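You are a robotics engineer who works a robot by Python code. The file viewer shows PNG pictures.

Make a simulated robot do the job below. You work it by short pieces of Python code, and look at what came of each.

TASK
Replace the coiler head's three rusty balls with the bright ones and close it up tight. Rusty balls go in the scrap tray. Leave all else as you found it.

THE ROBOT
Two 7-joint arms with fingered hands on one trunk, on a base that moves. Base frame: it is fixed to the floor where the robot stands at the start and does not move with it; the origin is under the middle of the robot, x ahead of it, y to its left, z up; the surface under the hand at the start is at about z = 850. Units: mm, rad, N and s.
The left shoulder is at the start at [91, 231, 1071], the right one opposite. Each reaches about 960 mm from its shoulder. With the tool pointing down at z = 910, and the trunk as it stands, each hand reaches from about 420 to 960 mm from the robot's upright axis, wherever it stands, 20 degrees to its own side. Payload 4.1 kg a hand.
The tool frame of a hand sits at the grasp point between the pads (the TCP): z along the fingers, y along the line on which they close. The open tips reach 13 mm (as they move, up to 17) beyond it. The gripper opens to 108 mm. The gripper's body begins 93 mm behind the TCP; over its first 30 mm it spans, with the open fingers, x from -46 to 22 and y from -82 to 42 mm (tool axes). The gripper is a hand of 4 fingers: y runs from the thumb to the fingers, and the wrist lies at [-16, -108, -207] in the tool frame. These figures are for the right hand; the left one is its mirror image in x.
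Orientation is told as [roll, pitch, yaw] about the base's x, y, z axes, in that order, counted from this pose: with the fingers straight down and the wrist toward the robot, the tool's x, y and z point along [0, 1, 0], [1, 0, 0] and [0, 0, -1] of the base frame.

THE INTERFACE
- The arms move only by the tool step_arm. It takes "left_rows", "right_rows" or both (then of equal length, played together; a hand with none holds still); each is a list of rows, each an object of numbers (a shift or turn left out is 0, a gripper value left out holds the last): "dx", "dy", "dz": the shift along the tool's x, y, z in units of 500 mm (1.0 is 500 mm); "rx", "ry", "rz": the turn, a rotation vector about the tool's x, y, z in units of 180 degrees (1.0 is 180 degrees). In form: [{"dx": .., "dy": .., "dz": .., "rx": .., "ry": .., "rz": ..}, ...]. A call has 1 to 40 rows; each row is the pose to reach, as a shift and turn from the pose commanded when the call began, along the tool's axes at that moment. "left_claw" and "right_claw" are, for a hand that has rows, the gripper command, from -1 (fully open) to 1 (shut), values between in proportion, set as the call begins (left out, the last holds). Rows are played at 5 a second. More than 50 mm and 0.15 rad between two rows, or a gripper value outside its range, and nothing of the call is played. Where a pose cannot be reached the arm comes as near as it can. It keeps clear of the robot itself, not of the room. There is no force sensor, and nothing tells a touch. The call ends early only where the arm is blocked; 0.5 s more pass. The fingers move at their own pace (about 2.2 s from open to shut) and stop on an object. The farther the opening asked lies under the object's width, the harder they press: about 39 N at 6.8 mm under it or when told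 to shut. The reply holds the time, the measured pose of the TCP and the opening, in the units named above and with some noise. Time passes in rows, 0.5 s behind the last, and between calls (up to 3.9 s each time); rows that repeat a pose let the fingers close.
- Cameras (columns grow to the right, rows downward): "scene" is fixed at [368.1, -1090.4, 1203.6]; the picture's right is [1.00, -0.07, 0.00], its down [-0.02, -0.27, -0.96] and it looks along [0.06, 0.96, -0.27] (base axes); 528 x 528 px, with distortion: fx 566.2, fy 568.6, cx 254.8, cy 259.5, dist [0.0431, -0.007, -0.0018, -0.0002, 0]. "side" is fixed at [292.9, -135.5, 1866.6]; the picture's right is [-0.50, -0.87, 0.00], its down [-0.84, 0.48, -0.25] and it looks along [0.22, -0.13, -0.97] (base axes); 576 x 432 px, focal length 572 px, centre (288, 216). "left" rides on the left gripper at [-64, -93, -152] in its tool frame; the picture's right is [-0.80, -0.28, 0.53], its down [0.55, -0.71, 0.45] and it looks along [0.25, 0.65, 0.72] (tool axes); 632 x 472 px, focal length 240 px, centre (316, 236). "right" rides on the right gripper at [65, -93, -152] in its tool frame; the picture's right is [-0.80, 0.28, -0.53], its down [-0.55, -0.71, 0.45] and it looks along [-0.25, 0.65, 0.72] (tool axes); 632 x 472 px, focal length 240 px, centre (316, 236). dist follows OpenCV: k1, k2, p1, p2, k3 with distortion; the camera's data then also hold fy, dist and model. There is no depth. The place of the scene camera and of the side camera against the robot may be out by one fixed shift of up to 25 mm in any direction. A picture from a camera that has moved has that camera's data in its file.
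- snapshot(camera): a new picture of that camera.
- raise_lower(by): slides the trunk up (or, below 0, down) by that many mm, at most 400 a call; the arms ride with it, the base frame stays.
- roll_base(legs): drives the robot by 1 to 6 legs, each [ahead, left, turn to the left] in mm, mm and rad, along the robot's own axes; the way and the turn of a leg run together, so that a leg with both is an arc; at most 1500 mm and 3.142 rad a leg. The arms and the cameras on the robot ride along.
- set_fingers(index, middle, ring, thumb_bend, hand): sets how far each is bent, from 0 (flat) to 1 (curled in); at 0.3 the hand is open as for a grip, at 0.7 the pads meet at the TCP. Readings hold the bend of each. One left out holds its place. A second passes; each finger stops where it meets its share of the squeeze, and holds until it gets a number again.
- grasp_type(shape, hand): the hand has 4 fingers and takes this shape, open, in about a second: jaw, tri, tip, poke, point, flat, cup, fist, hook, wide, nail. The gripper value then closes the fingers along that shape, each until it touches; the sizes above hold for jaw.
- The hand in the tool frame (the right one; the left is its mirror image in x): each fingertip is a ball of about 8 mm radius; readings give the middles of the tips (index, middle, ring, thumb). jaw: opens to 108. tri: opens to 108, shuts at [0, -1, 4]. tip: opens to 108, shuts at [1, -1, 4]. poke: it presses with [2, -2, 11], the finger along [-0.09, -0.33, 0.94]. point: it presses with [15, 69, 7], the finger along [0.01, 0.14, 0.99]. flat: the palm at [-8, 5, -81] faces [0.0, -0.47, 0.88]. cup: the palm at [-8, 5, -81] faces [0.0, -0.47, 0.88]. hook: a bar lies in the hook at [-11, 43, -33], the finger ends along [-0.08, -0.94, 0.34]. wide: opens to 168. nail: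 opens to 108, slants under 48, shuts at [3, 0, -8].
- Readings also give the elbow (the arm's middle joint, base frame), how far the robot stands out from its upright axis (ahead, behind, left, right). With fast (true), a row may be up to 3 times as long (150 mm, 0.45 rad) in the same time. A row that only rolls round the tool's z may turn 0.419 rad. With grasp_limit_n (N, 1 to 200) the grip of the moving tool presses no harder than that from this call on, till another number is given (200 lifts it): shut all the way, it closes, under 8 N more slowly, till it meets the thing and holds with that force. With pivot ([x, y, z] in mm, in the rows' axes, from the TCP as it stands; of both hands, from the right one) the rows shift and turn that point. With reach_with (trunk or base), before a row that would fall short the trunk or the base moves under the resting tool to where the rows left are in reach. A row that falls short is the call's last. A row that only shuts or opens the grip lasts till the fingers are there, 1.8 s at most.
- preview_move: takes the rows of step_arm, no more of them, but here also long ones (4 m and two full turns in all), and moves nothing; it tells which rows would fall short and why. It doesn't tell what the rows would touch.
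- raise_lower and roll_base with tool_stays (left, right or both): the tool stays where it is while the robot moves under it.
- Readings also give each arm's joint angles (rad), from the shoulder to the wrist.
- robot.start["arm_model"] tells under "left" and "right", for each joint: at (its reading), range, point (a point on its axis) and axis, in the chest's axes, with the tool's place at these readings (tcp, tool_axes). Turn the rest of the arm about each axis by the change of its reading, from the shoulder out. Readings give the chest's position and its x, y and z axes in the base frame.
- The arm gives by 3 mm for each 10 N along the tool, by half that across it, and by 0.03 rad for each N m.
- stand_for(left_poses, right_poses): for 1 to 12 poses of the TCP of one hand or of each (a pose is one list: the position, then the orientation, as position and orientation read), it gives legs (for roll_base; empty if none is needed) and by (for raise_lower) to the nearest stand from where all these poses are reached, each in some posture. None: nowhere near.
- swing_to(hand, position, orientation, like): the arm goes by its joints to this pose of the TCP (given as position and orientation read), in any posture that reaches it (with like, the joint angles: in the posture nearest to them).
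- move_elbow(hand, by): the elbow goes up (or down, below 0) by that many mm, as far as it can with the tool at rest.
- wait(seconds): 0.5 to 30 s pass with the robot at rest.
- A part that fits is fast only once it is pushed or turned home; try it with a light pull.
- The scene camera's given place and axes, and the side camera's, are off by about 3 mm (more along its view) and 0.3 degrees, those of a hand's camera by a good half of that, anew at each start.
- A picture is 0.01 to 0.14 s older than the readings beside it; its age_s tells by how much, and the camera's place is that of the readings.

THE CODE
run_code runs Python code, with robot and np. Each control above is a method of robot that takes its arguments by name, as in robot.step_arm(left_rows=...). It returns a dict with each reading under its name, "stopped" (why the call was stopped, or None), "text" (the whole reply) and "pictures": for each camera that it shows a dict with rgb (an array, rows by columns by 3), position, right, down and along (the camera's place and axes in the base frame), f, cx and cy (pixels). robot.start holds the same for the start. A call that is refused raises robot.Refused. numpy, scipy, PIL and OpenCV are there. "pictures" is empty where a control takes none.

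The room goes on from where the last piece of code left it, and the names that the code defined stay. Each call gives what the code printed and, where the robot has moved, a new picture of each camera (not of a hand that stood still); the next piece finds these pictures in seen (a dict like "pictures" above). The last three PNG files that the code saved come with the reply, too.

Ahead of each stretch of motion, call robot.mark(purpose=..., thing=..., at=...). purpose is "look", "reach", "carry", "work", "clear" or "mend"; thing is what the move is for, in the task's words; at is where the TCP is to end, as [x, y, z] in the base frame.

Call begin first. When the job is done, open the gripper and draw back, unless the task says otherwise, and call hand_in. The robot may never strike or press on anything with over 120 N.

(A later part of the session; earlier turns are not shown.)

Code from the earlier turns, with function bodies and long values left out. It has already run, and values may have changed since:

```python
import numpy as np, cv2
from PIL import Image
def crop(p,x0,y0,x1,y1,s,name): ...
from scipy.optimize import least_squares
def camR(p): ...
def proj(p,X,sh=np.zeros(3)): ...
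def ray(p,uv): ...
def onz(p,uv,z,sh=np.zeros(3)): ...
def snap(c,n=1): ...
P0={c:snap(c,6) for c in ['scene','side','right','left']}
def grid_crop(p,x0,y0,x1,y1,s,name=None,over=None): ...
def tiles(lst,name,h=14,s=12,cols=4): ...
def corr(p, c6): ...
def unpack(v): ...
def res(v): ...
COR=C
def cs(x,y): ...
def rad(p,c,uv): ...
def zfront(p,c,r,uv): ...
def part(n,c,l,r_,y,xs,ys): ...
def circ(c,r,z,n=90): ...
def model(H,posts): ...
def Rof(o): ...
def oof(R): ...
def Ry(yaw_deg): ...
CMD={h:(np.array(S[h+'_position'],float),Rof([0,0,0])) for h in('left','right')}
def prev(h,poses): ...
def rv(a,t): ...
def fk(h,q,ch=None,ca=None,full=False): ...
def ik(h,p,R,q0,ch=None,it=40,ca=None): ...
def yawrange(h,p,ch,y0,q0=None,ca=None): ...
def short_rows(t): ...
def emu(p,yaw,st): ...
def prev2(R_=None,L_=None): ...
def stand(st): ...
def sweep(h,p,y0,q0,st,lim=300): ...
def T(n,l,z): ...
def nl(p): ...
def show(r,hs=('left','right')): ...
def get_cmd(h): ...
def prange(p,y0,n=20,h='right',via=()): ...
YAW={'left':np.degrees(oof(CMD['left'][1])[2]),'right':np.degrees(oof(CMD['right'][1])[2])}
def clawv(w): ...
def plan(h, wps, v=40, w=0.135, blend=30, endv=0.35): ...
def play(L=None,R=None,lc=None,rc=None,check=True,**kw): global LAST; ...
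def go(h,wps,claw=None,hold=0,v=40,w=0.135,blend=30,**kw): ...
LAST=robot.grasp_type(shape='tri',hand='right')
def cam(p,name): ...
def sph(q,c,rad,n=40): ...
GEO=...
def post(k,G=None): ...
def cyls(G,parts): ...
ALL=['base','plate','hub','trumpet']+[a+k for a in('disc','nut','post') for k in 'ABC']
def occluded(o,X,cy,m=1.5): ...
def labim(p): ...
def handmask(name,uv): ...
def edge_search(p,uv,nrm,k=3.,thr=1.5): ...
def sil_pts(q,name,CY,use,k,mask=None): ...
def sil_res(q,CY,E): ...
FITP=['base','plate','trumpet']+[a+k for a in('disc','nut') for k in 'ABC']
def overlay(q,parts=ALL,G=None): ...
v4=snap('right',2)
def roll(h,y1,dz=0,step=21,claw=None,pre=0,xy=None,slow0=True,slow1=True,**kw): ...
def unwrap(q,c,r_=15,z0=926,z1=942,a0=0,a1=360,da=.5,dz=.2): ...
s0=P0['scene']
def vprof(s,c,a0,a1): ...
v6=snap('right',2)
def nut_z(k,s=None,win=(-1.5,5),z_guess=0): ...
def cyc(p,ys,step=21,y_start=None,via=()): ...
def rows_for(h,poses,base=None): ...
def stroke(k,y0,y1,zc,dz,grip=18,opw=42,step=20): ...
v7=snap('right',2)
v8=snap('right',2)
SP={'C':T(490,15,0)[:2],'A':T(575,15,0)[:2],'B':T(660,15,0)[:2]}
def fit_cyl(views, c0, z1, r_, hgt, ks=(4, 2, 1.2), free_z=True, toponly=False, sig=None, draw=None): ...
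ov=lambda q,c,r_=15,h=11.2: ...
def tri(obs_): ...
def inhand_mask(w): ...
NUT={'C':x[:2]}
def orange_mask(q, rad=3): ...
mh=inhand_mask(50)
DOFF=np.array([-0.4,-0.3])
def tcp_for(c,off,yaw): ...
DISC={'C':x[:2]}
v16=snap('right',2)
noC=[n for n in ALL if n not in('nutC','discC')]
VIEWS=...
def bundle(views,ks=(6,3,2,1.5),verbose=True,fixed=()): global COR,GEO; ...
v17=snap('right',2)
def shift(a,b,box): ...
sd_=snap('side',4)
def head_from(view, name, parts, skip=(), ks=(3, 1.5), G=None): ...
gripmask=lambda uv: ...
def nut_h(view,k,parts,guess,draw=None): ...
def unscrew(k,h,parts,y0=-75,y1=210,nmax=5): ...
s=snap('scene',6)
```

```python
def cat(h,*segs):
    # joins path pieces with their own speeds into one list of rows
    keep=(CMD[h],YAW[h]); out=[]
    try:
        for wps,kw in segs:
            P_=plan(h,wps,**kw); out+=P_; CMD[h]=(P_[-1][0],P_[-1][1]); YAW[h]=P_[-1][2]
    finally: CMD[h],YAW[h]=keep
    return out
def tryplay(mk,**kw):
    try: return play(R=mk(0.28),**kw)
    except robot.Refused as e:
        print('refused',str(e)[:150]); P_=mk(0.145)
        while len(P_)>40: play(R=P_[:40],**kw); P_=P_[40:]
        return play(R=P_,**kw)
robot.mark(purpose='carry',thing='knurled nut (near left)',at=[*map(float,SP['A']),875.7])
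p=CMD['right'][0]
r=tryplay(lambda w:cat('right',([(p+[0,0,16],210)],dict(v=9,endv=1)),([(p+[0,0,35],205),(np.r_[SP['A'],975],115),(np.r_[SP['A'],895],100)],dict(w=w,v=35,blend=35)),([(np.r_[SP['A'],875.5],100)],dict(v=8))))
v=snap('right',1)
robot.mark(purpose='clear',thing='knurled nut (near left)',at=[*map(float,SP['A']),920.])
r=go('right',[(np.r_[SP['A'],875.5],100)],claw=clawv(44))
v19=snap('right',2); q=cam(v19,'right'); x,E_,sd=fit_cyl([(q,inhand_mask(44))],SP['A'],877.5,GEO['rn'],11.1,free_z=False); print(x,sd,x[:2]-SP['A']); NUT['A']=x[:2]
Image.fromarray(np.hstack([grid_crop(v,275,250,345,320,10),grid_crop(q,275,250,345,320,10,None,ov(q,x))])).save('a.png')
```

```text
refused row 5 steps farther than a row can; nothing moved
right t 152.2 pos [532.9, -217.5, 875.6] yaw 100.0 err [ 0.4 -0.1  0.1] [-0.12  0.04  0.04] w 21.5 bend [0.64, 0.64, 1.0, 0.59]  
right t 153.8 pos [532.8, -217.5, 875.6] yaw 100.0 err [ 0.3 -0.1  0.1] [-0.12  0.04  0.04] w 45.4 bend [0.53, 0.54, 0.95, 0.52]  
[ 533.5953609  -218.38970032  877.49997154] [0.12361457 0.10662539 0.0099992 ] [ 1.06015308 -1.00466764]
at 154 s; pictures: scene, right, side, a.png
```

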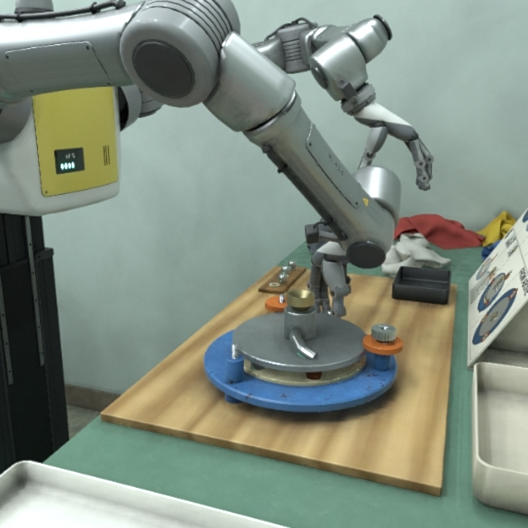

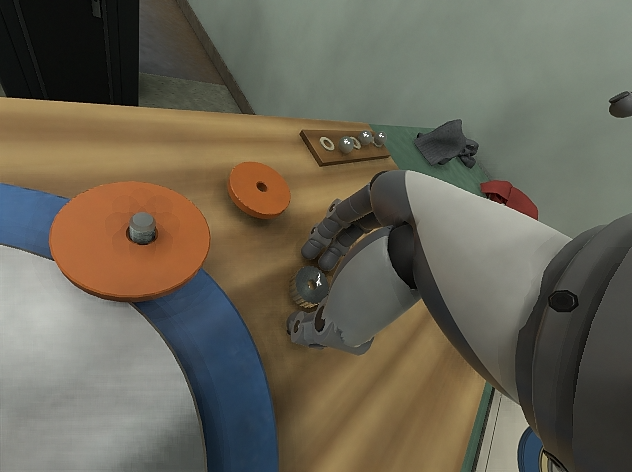

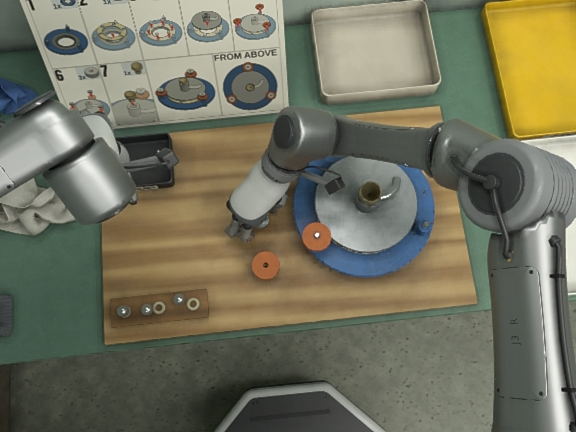

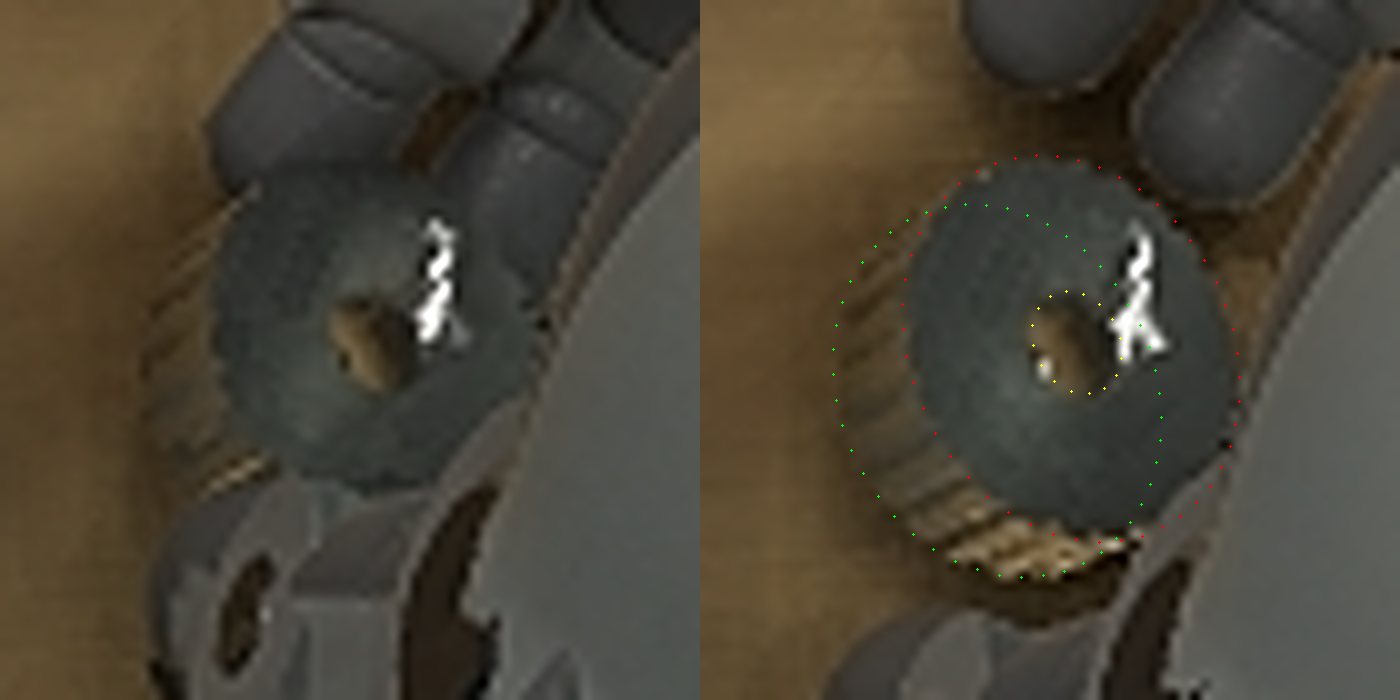

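```python
def take_disc(k,yaw,label,zt=985):
    c=post(k); p=CMD['right'][0]
    robot.mark(purpose='reach',thing=label,at=[*map(float,c),922.6])
    y0=YAW['right']
    P_=cat('right',([(p+[0,0,22],y0)],dict(v=15,endv=1)),([(np.r_[p[:2],zt],y0+(yaw-y0)*.25),(np.r_[c,zt],yaw+(y0-yaw)*.1),(np.r_[c,945],yaw)],dict(w=.145,blend=45,endv=.5)),([(np.r_[c,922.6],yaw)],dict(v=12)))
    play(R=P_,rc=clawv(68))
    v=snap('right',1)
    r=go('right',[(np.r_[c,922.6],yaw)],claw=1.0,grasp_limit_n=10); print(r['right_fingertips'])
    return v
def stow_disc(k,yaw,label,zt=985):
    p=CMD['right'][0]; y0=YAW['right']; t=tcp_for(NUT[k],DOFF,yaw)
    robot.mark(purpose='carry',thing=label,at=[*map(float,t),884.4])
    play(R=cat('right',([(p+[0,0,26],y0)],dict(v=9,endv=1))))
    v=snap('right',2); qh=cam(v,'right')
    x,E_,sd=fit_cyl([(qh,mh)],p[:2],p[2]+26.4,GEO['rd'],6.85,ks=(3,2,1.2),sig=(3,3,1)); off=Ry(y0).T@(x-CMD['right'][0]); print('in hand',off.round(1),len(E_[0][0][3]),LAST['right_gripper_width'])
    assert np.abs(off).max()<3 and LAST['right_gripper_width']>38
    play(R=cat('right',([(np.r_[p[:2],zt],y0),(np.r_[t,zt-15],yaw),(np.r_[t,902],yaw)],dict(w=.145,blend=45,endv=.5)),([(np.r_[t,884.4],yaw)],dict(v=8))))
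    robot.mark(purpose='clear',thing=label,at=[*map(float,t),930.])
    go('right',[(np.r_[t,884.4],yaw)],claw=clawv(64))
    v2_=snap('right',2); qh=cam(v2_,'right')
    x,E_,sd=fit_cyl([(qh,mh)],NUT[k],885.3,GEO['rd'],6.85,ks=(3,2,1.2),sig=(3,3,.3)); print('disc at',x.round(1),x[:2]-NUT[k]); DISC[k]=x[:2]
    Image.fromarray(np.hstack([grid_crop(v,255,233,360,338,7),grid_crop(qh,255,233,360,338,7,None,ov(qh,x,GEO['rd'],6.85))])).save('a.png')
    return v,v2_
v20=take_disc('A',6,'orange disc (near left)')
v21,v22=stow_disc('A',4,'orange disc (near left)',zt=965)
```

```text
right t 157.7 pos [448.3, -285.3, 922.4] yaw 6.0 err [-1.  -1.  -0.2] [-0.23  0.03  0.19] w 66.9 bend [0.45, 0.45, 0.95, 0.46]  
right t 159.2 pos [448.1, -285.2, 922.4] yaw 6.0 err [-1.2 -0.9 -0.2] [-0.23  0.03  0.19] w 44.6 bend [0.54, 0.55, 0.97, 0.52]  
[[9.2, 28.3, 5.0], [-9.5, 28.3, 3.7], [-27.2, -7.3, -61.5], [-1.7, -30.4, 1.5]]
right t 160.5 pos [448.8, -285.9, 949.5] yaw 6.0 err [-0.5 -1.6  0.9] [-0.23  0.03  0.19] w 41.8 bend [0.54, 0.56, 1.0, 0.55]  
in hand [ 0.4 -2.  -1.3] 22 41.8
right t 162.8 pos [532.8, -217.9, 885.7] yaw 4.0 err [-1.1  0.1  1.3] [-0.25  0.21  0.24] w 41.6 bend [0.54, 0.55, 1.0, 0.54]  
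right t 164.4 pos [532.7, -218.0, 885.6] yaw 4.0 err [-1.2 -0.   1.2] [-0.25  0.21  0.24] w 63.6 bend [0.46, 0.46, 0.95, 0.47]  
disc at [ 533.5 -217.1  885.4] [-0.05848518  1.24100441]
at 164 s; pictures: scene, right, side, a.png
```

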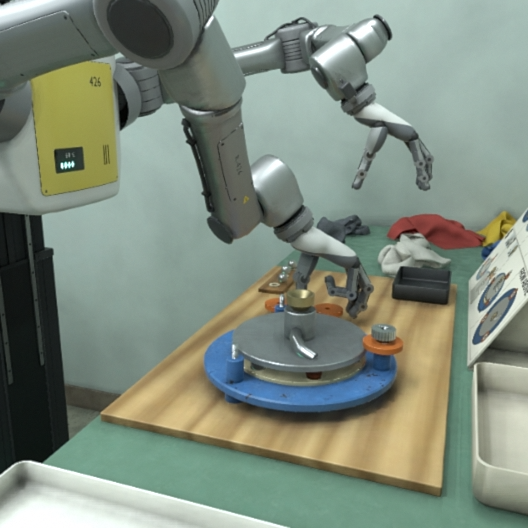

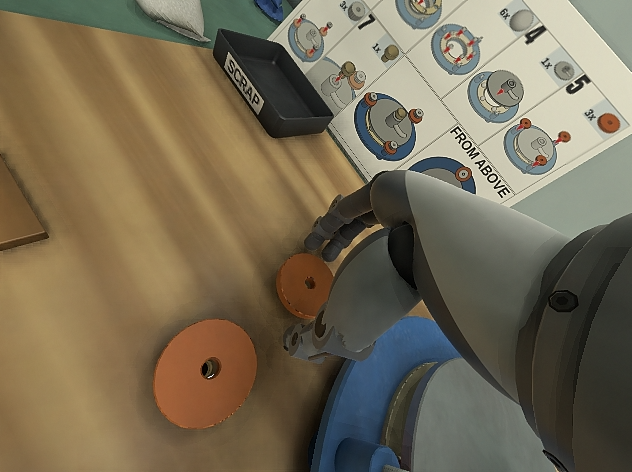

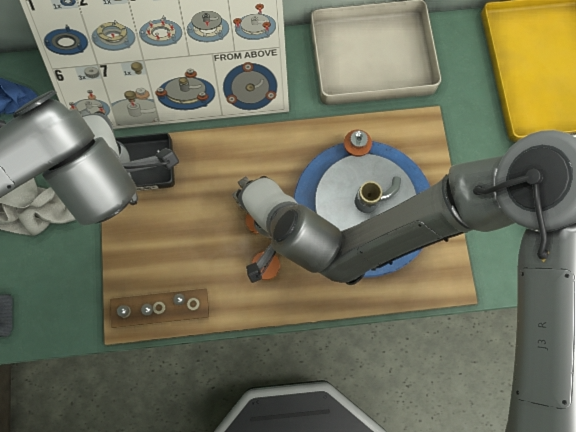

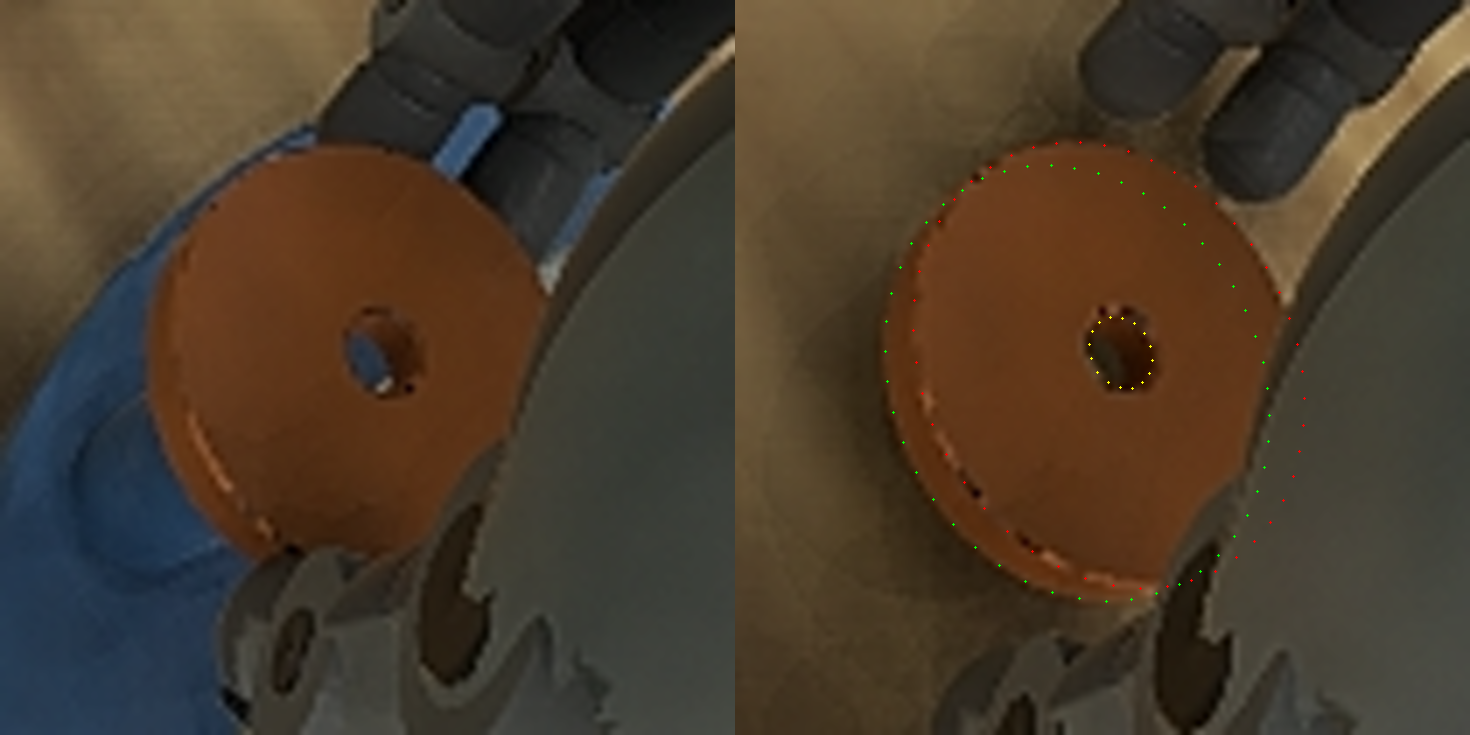

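```python
B_=post('B'); p=CMD['right'][0]
via=[(np.r_[p[:2],985],Ry(-10)),(np.r_[B_,985],Ry(-90)),(np.r_[B_,938.5],Ry(-110))]
print([cyc(np.r_[B_,938.5],ys,y_start=-110,via=via) for ys in([200,-110],[210,-100])])
robot.mark(purpose='reach',thing='knurled nut (far)',at=[*map(float,B_),938.3])
P_=cat('right',([(p+[0,0,22],4)],dict(v=15,endv=1)),([(np.r_[p[:2],985],-15),(np.r_[B_,990],-95),(np.r_[B_,958],-108)],dict(w=.145,blend=45,endv=.5)))
play(R=P_); v23=snap('right',2)
r=go('right',[(np.r_[B_,938.3],-108)],v=12,claw=clawv(44)); v24=snap('right',2)
noCA=[n for n in noC if n not in('nutA','discA')]
VIEWS+=[dict(name='right',p=v17,parts=noC,skip=['nutA']),dict(name='right',p=v23,parts=noCA),dict(name='right',p=v24,parts=noCA)]
Qs,E=bundle(VIEWS,ks=(3,1.5),verbose=False); print({k:post(k).round(2) for k in 'ABC'},GEO['Rp'],GEO['zn1'],GEO['zd1'],COR['right'])
grid_crop(Qs[-1],230,190,380,370,6,'c.png',overlay(Qs[-1],noCA))
```

```text
['ok', 'ok']
right t 168.2 pos [562.0, -435.8, 958.3] yaw -108.0 err [1.1 0.3 0.3] [-0.26  0.32 -0.  ] w 63.9 bend [0.46, 0.46, 0.95, 0.47]  
right t 169.3 pos [561.9, -436.5, 937.4] yaw -108.0 err [ 1.  -0.4 -0.9] [-0.22  0.25  0.23] w 43.9 bend [0.55, 0.54, 0.95, 0.54]  
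{'A': array([ 449.54, -284.06]), 'B': array([ 561.37, -436.21]), 'C': array([ 373.69, -456.98])} 109.01978025493244 940.3796010604558 922.8777976338595 [-6.38236680e-02  8.27076778e-01  6.25222954e-01 -5.25170913e-04
  2.97602915e-03 -4.43251500e-04]
at 169 s; pictures: scene, right, side, c.png
```

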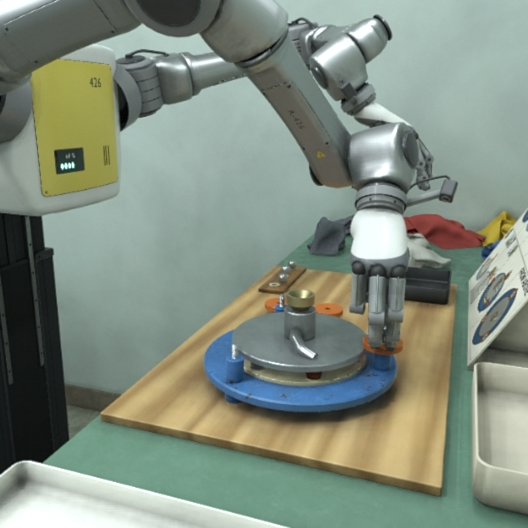

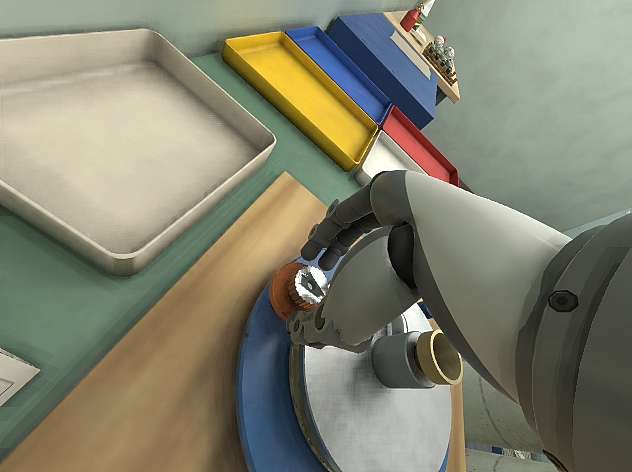

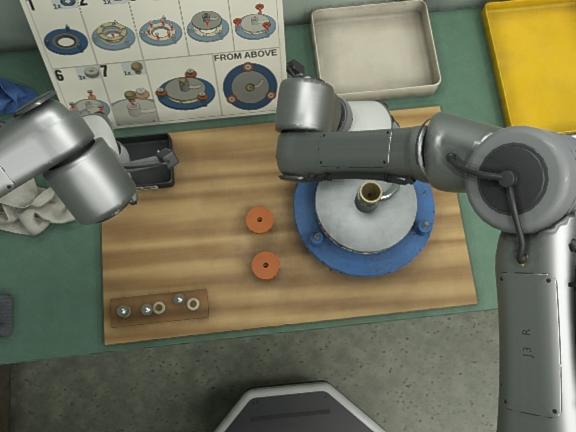

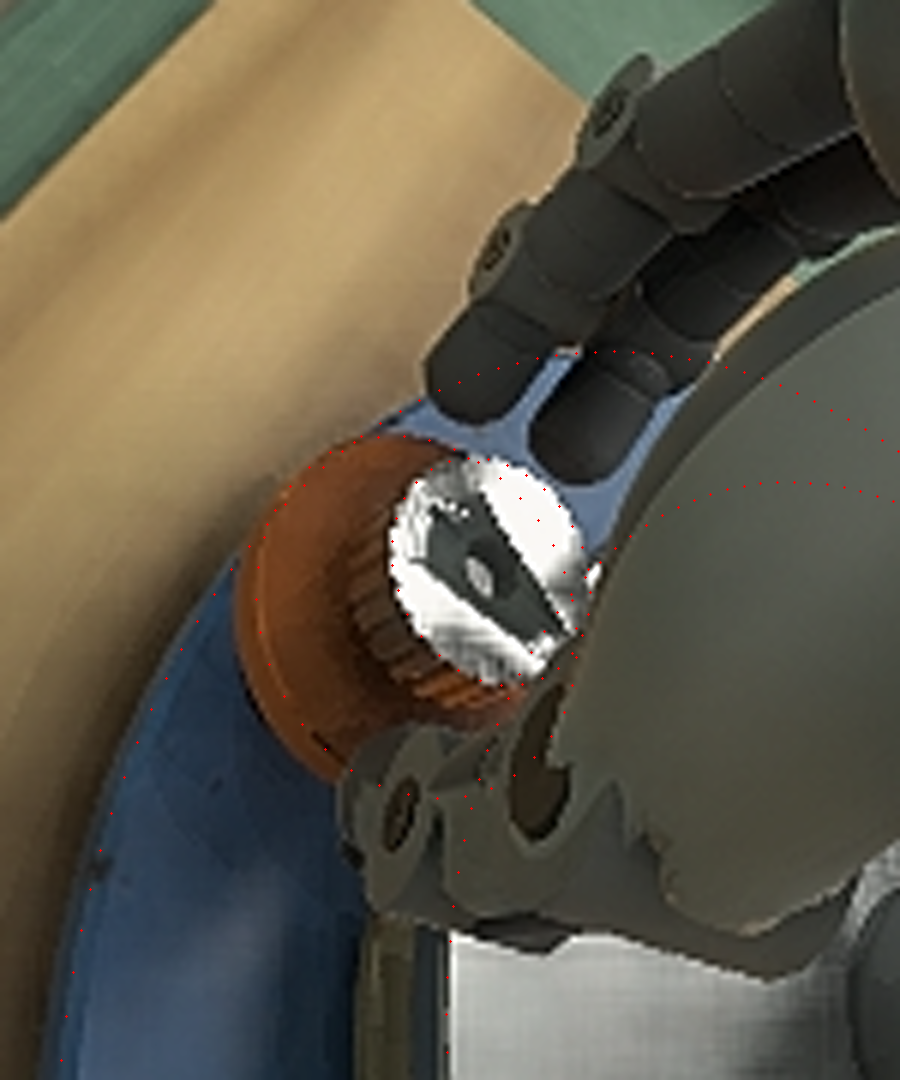

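```python
robot.mark(purpose='work',thing='knurled nut (far)',at=[*map(float,post('B')),945.])
r=roll('right',200,dz=1.2,step=20,xy=post('B'),claw=1.0,pre=1,grasp_limit_n=22); print(r['right_fingertips'])
v=snap('right',2); s=snap('scene',6); hB,sc_=nut_h(v,'B',noCA,[0,2],'a.png'); print(hB,sc_,nut_z('B',s))
if hB>.6:
    hB,v25=unscrew('B',1.05,noCA,y0=-108,y1=200,nmax=4)
s=snap('scene',6); Image.fromarray(np.hstack([grid_crop(s_,352,305,412,365,10) for s_ in(s0,s)])).save('b.png')
```

```text
right t 174.4 pos [560.1, -436.4, 939.6] yaw 200.0 err [-1.3 -0.2  0.1] [-0.01  0.54  0.03] w 18.6 bend [0.64, 0.63, 1.0, 0.6]  
[[11.2, 14.6, 3.9], [-9.5, 16.9, 3.4], [-27.9, -3.8, -71.0], [-1.4, -19.5, 2.9]]
0.96 10.8 [np.float64(0.59), np.float64(1.42)]
right t 179.6 pos [562.6, -436.0, 939.3] yaw -108.0 err [ 1.2  0.2 -0. ] [-0.09 -0.09 -0.12] w 42.5 bend [0.54, 0.54, 0.95, 0.54]  
right t 184.3 pos [561.2, -437.1, 941.0] yaw 200.0 err [-0.2 -0.9  0.4] [-0.03  0.42  0.32] w 21.1 bend [0.64, 0.63, 1.0, 0.6]  
height 1.91 rise 0.86 9.9 [[10.7, 15.1, 4.2], [-10.5, 17.9, 3.7], [-27.1, -4.3, -71.1], [-0.8, -19.5, 1.6]]
right t 189.5 pos [561.3, -436.6, 940.8] yaw -108.0 err [-0.1 -0.4  0.6] [ 0.16 -0.05  0.05] w 40.8 bend [0.54, 0.54, 0.95, 0.56]  
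right t 194.2 pos [563.3, -436.4, 941.8] yaw 200.0 err [ 1.9 -0.2  0.3] [ 0.14  0.29 -0.03] w 21.2 bend [0.63, 0.62, 1.0, 0.62]  
height 3.16 rise 1.25 8.2 [[9.8, 17.3, 3.5], [-10.1, 18.4, 4.4], [-27.2, -4.7, -71.0], [-1.2, -18.6, 3.3]]
right t 199.1 pos [562.4, -436.5, 941.4] yaw -108.0 err [ 1.  -0.3 -0.1] [ 0.13  0.02 -0.23] w 43.0 bend [0.54, 0.55, 0.95, 0.54]  
right t 203.8 pos [562.4, -436.3, 943.3] yaw 200.0 err [ 1.  -0.1  0.5] [-0.02  0.05  0.03] w 23.1 bend [0.63, 0.63, 1.0, 0.61]  
height 4.46 rise 1.3 11.7 [[9.5, 17.1, 4.0], [-10.5, 18.7, 2.9], [-27.3, -3.8, -70.7], [-1.4, -18.8, 2.2]]
right t 209.5 pos [560.9, -436.0, 943.4] yaw -108.0 err [-0.5  0.2  0.6] [-0.14 -0.07 -0.  ] w 42.7 bend [0.54, 0.54, 0.95, 0.53]  
right t 214.4 pos [562.2, -437.2, 946.3] yaw 200.0 err [ 0.8 -1.   0.5] [0.21 0.26 0.26] w 19.9 bend [0.63, 0.63, 1.0, 0.61]  
height 7.15 rise 2.69 10.4 [[9.7, 16.3, 4.6], [-10.4, 17.4, 4.4], [-27.5, -4.0, -70.6], [-0.5, -20.1, 3.4]]
at 214 s; pictures: scene, right, side, a.png, b.png
```

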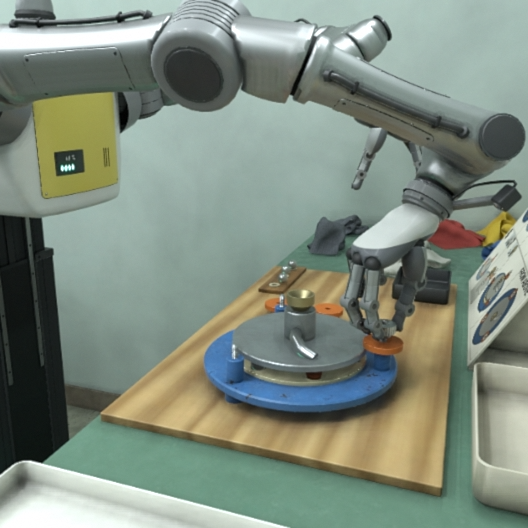

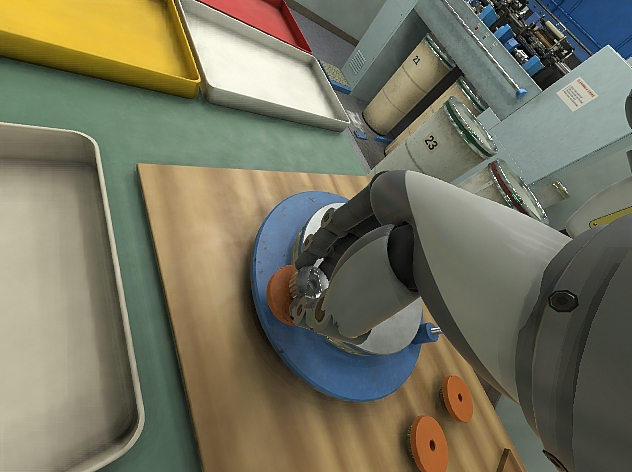

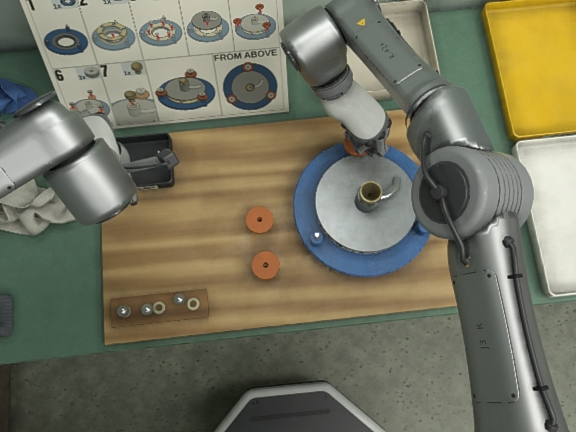

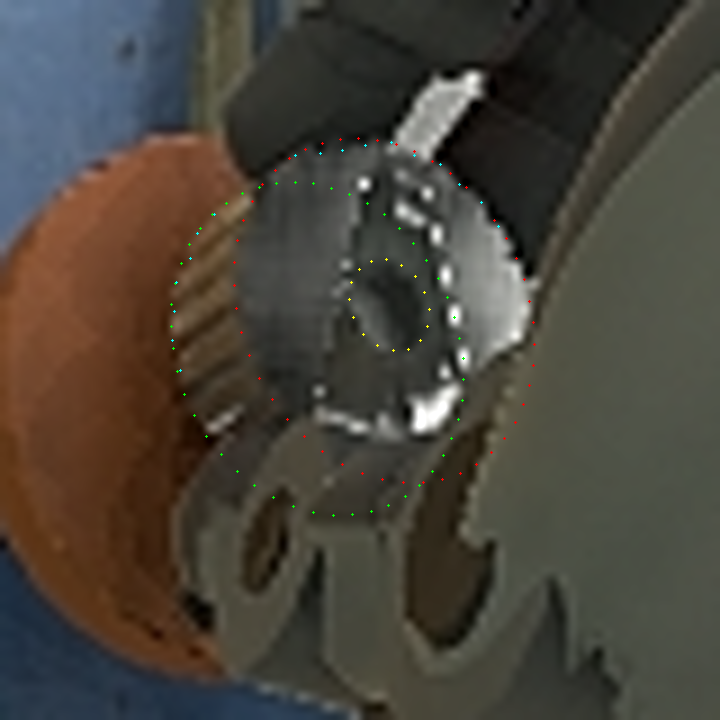

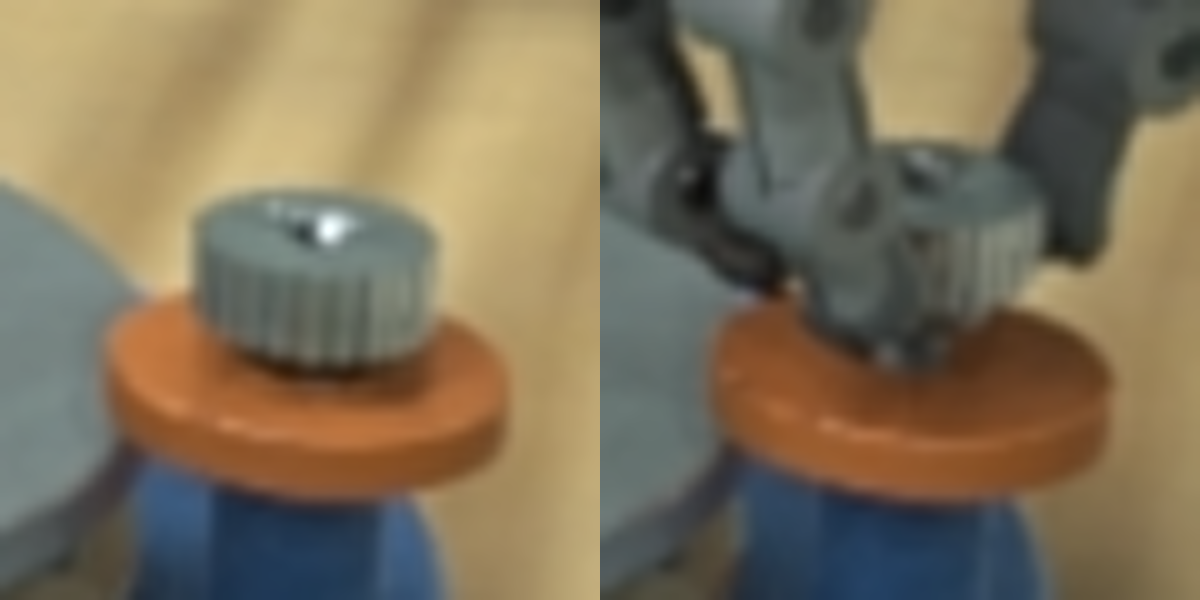

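```python
robot.mark(purpose='carry',thing='knurled nut (far)',at=[*map(float,SP['B']),875.3])
p=CMD['right'][0]
r=play(R=cat('right',([(p+[0,0,16],200)],dict(v=9,endv=1)),([(p+[0,0,40],190),(np.r_[SP['B'],975],100),(np.r_[SP['B'],895],85)],dict(w=.145,v=40,blend=35,endv=.5)),([(np.r_[SP['B'],875.2],85)],dict(v=8))))
robot.mark(purpose='clear',thing='knurled nut (far)',at=[*map(float,SP['B']),920.])
r=go('right',[(np.r_[SP['B'],875.2],85)],claw=clawv(44))
v26=snap('right',2); q=cam(v26,'right'); x,E_,sd=fit_cyl([(q,inhand_mask(44))],SP['B'],877.5,GEO['rn'],11.1,free_z=False); print(x,sd,x[:2]-SP['B']); NUT['B']=x[:2]
grid_crop(q,275,250,345,320,10,'b.png',ov(q,x))
assert np.abs(x[:2]-SP['B']).max()<3.5 and sd[0]<.3
v27=take_disc('B',66,'orange disc (far)',zt=965)
v28,v29=stow_disc('B',55,'orange disc (far)',zt=965)
```

```text
right t 219.5 pos [610.6, -252.4, 875.9] yaw 85.0 err [ 0.2 -0.8  0.7] [0.18 0.1  0.2 ] w 19.8 bend [0.63, 0.63, 1.0, 0.61]  
right t 221.1 pos [610.0, -251.5, 875.8] yaw 85.0 err [-0.4  0.1  0.6] [0.07 0.11 0.14] w 45.5 bend [0.53, 0.54, 0.95, 0.53]  
[ 611.4042334  -251.95620548  877.50011902] [0.12445521 0.1011717  0.00999909] [ 1.03770514 -0.40561179]
right t 224.2 pos [561.5, -436.8, 922.1] yaw 66.0 err [ 0.1 -0.6 -0.5] [ 0.13  0.01 -0.11] w 66.1 bend [0.45, 0.45, 0.95, 0.46]  
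right t 226.1 pos [561.8, -436.7, 922.3] yaw 66.0 err [ 0.4 -0.5 -0.3] [ 0.08 -0.1  -0.11] w 42.2 bend [0.54, 0.55, 0.99, 0.55]  
[[10.7, 28.9, 4.6], [-9.2, 27.4, 4.6], [-26.2, -7.7, -65.4], [-2.4, -29.6, 3.0]]
right t 227.4 pos [561.3, -436.1, 949.2] yaw 66.0 err [-0.1  0.1  0.6] [ 0.08 -0.1  -0.11] w 41.9 bend [0.54, 0.55, 1.0, 0.54]  
in hand [ 0.3 -0.6 -1.2] 22 41.9
right t 230.1 pos [611.5, -252.5, 885.4] yaw 55.0 err [ 0.3 -1.   1. ] [0.16 0.03 0.18] w 41.7 bend [0.54, 0.55, 1.0, 0.55]  
right t 231.6 pos [611.5, -252.6, 885.4] yaw 55.0 err [ 0.3 -1.1  1. ] [0.16 0.03 0.18] w 63.1 bend [0.47, 0.46, 0.95, 0.47]  
disc at [ 609.6 -253.7  885.2] [-1.82029902 -1.76521221]
at 232 s; pictures: scene, right, side, b.png, a.png
```

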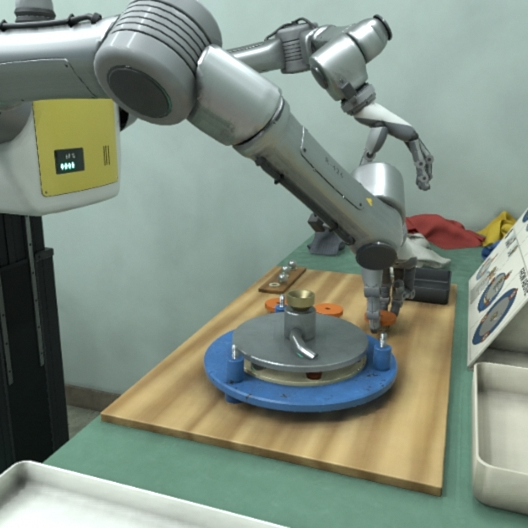

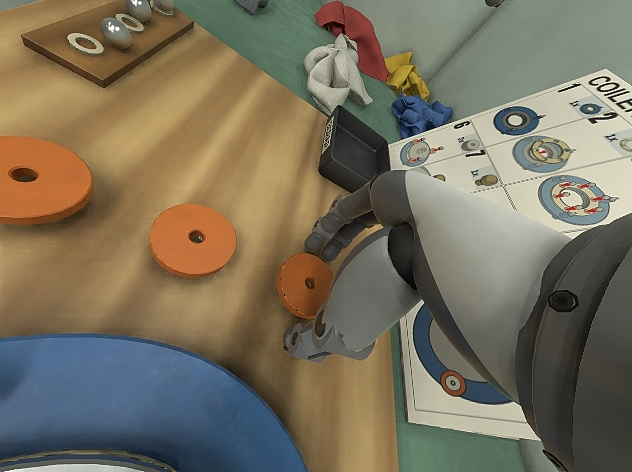

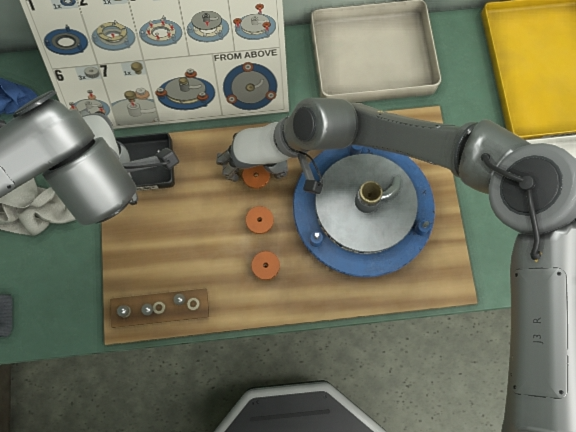

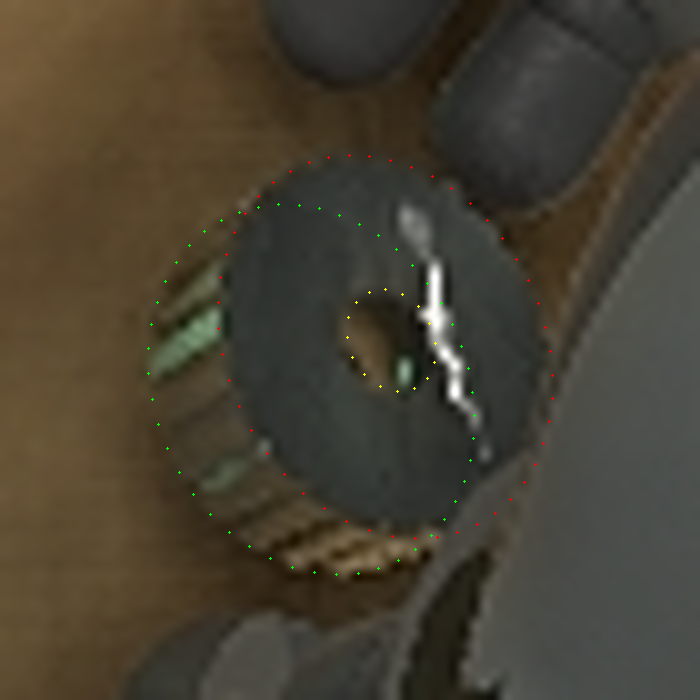

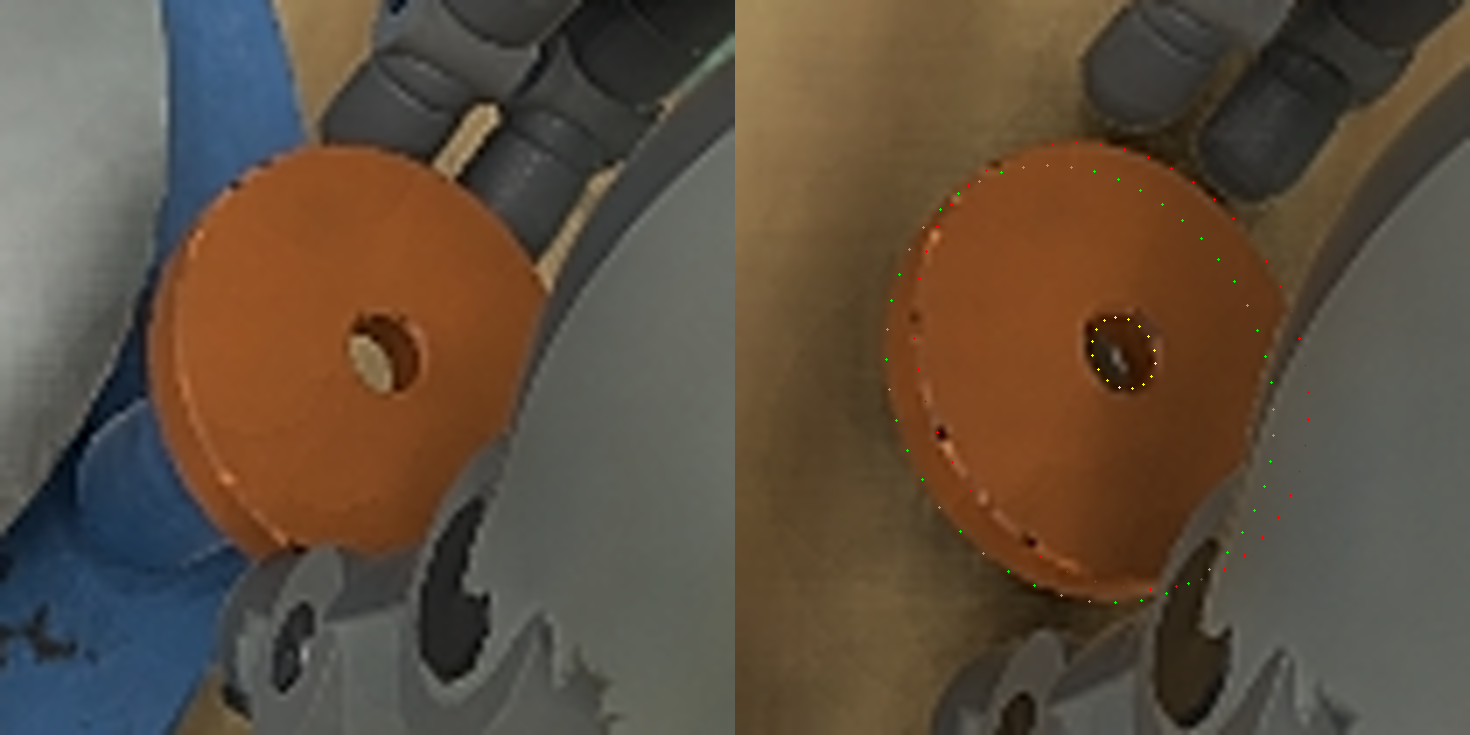

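```python
HC=np.array([GEO['cx'],GEO['cy']]); p=CMD['right'][0]
robot.mark(purpose='reach',thing="coiler head's top plate",at=[*map(float,HC),941.])
r=play(R=cat('right',([(p+[0,0,22],55)],dict(v=15,endv=1)),([(np.r_[p[:2],1005],45),(np.r_[HC,1010],5),(np.r_[HC,970],0)],dict(w=.145,blend=40,endv=.6)),([(np.r_[HC,941],0)],dict(v=14))))
bare=['base','plate','hub','trumpet','postA','postB','postC']
v30=snap('right',2); s30=snap('scene',6); sd30=snap('side',4)
grid_crop(cam(v30,'right'),170,150,420,420,5,'a.png',overlay(cam(v30,'right'),bare))
grid_crop(cam(s30,'scene'),190,250,420,420,6,'b.png',overlay(cam(s30,'scene'),bare))
```

```text
right t 235.9 pos [462.5, -393.4, 941.8] yaw 0.0 err [ 1.  -1.   0.8] [-0.06 -0.    0.06] w 63.1 bend [0.47, 0.46, 0.95, 0.46]
at 236 s; pictures: scene, right, side, a.png, b.png
```

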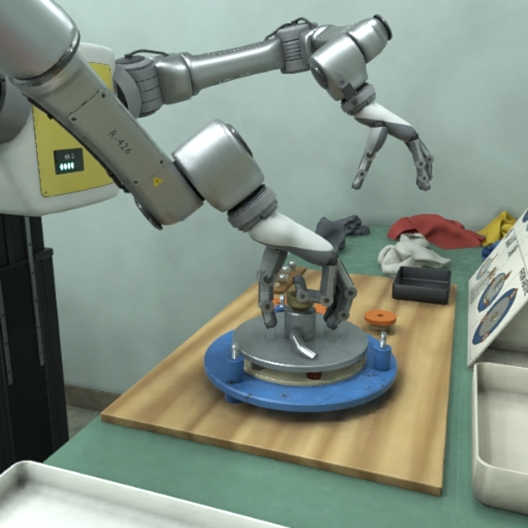

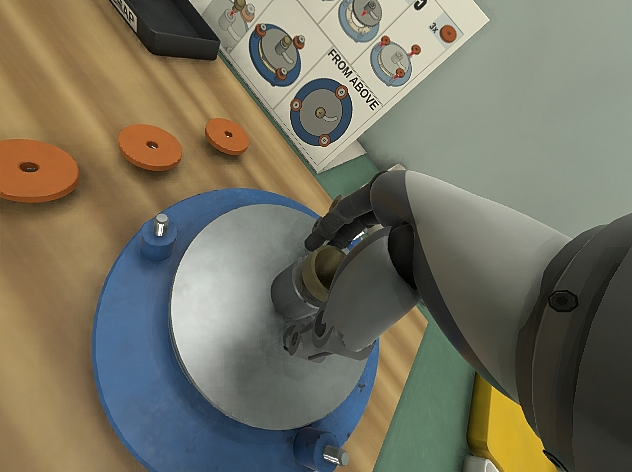

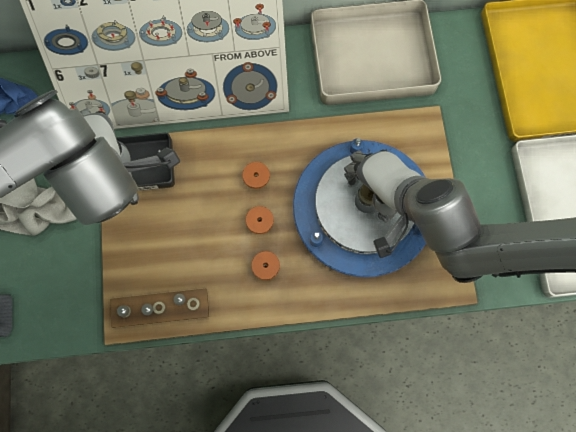

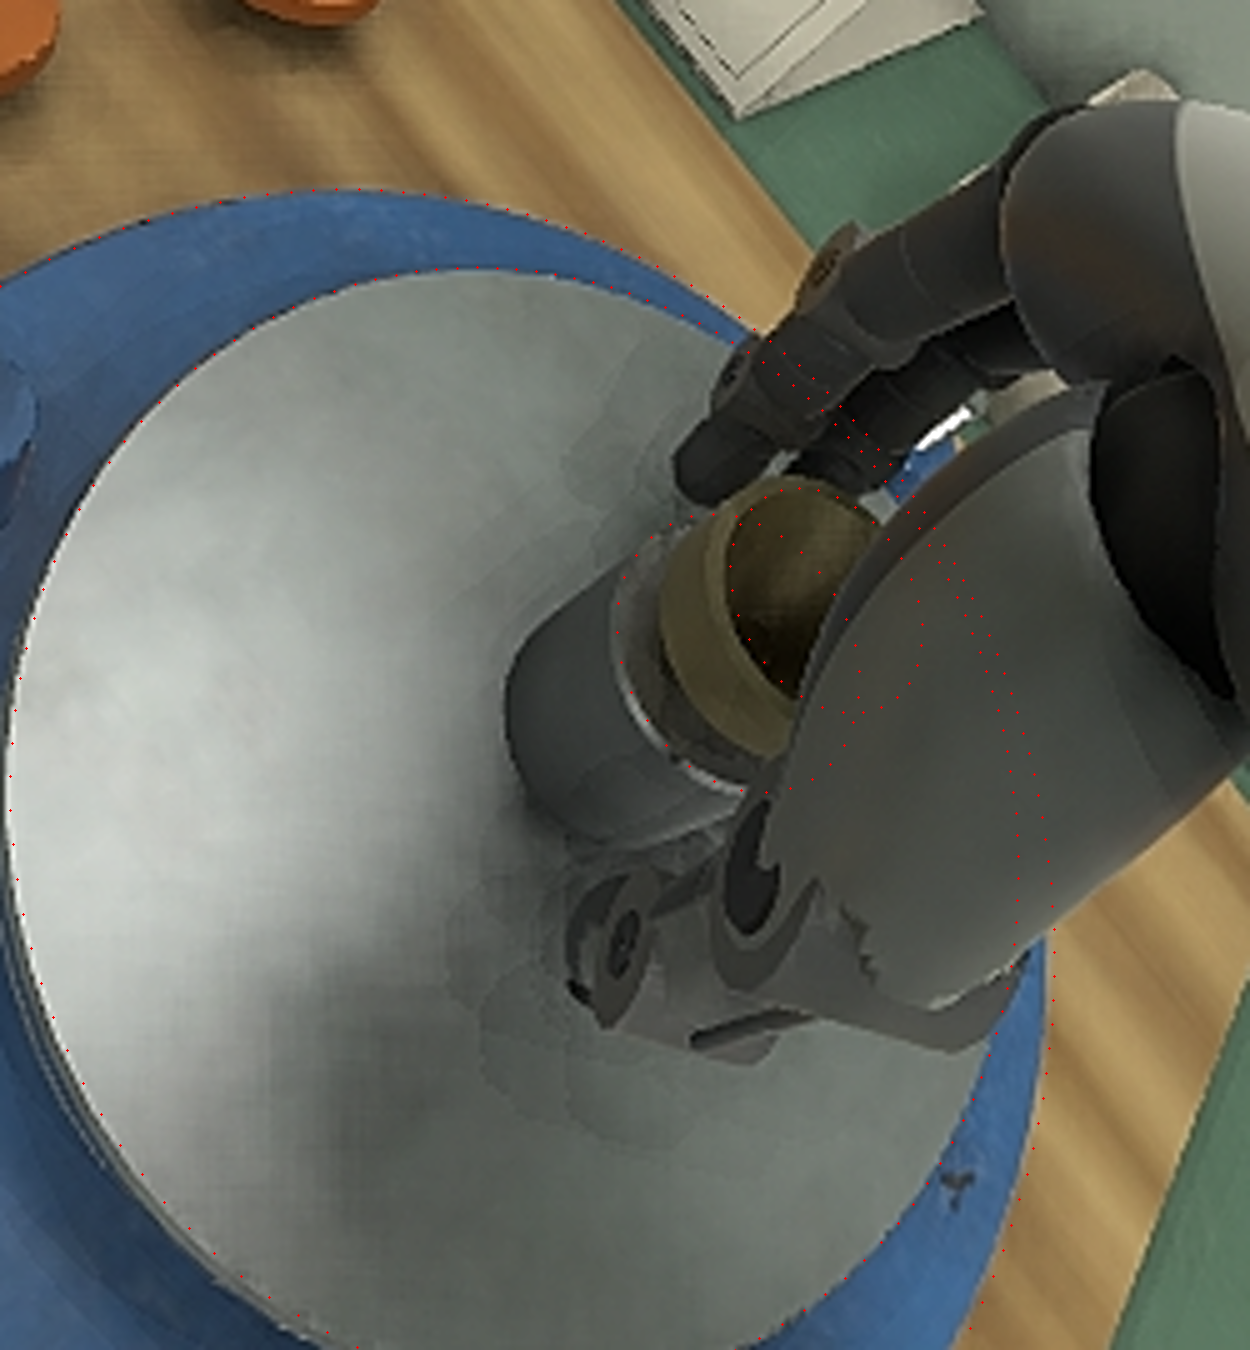

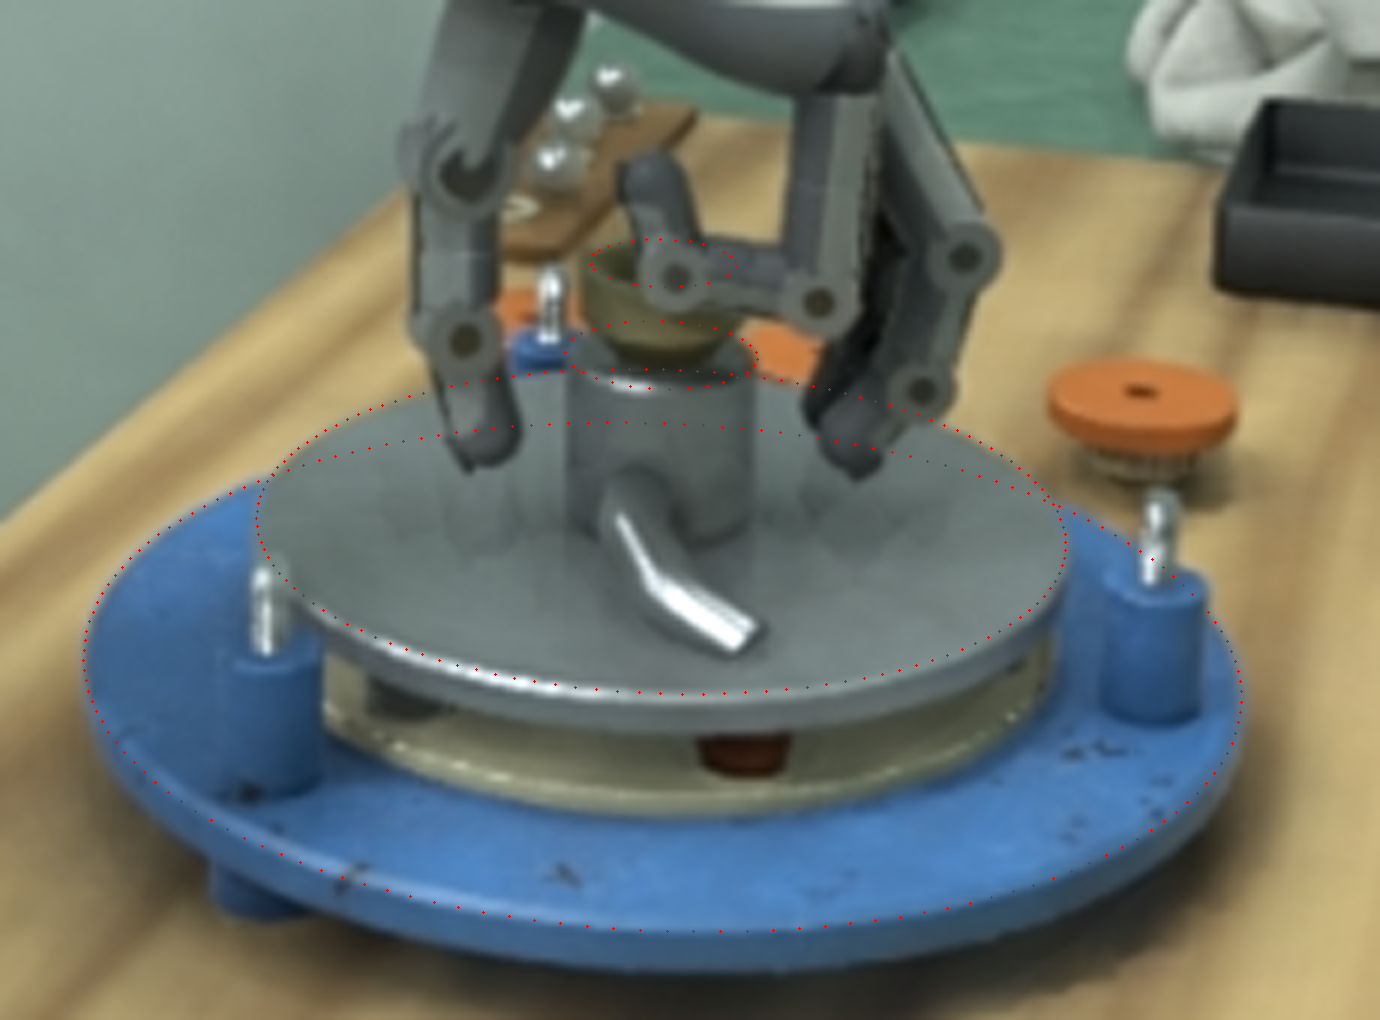

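```python
r=go('right',[(np.r_[HC,941],0)],claw=1.0,grasp_limit_n=32); print(r['right_fingertips'])
v31=snap('right',2)
robot.mark(purpose='carry',thing="coiler head's top plate",at=[*map(float,T(570,-450,1010))])
r=play(R=cat('right',([(np.r_[HC,965],0)],dict(v=6,endv=1)),([(np.r_[HC,1005],0)],dict(v=14)))); print(r['right_fingertips'])
v32=snap('right',2); s32=snap('scene',6)
G2=dict(GEO)
for k_ in('zp0','zp1','zt0','zt1','zh1'): G2[k_]+=64
grid_crop(cam(v32,'right'),120,150,420,470,4,'a.png',overlay(cam(v32,'right'),bare,G2))
grid_crop(cam(s32,'scene'),190,220,420,420,6,'b.png',overlay(cam(s32,'scene'),bare,G2))
```

```text
right t 237.8 pos [462.1, -393.8, 942.1] yaw 0.0 err [ 0.6 -1.4  1.1] [ 0.06 -0.   -0.06] w 31.2 bend [0.58, 0.6, 0.98, 0.55]  
[[11.6, 23.7, 4.0], [-10.4, 22.8, 3.1], [-27.0, -7.7, -64.9], [-1.9, -23.8, 1.9]]
right t 241.2 pos [460.5, -393.1, 1005.1] yaw 0.0 err [-1.  -0.7  0.1] [0.06 0.   0.06] w 27.2 bend [0.58, 0.6, 1.0, 0.56]  
[[8.7, 24.0, 4.0], [-10.1, 22.3, 4.1], [-26.5, -5.3, -71.1], [-1.7, -25.3, 3.2]]
at 241 s; pictures: scene, right, side, a.png, b.png
```

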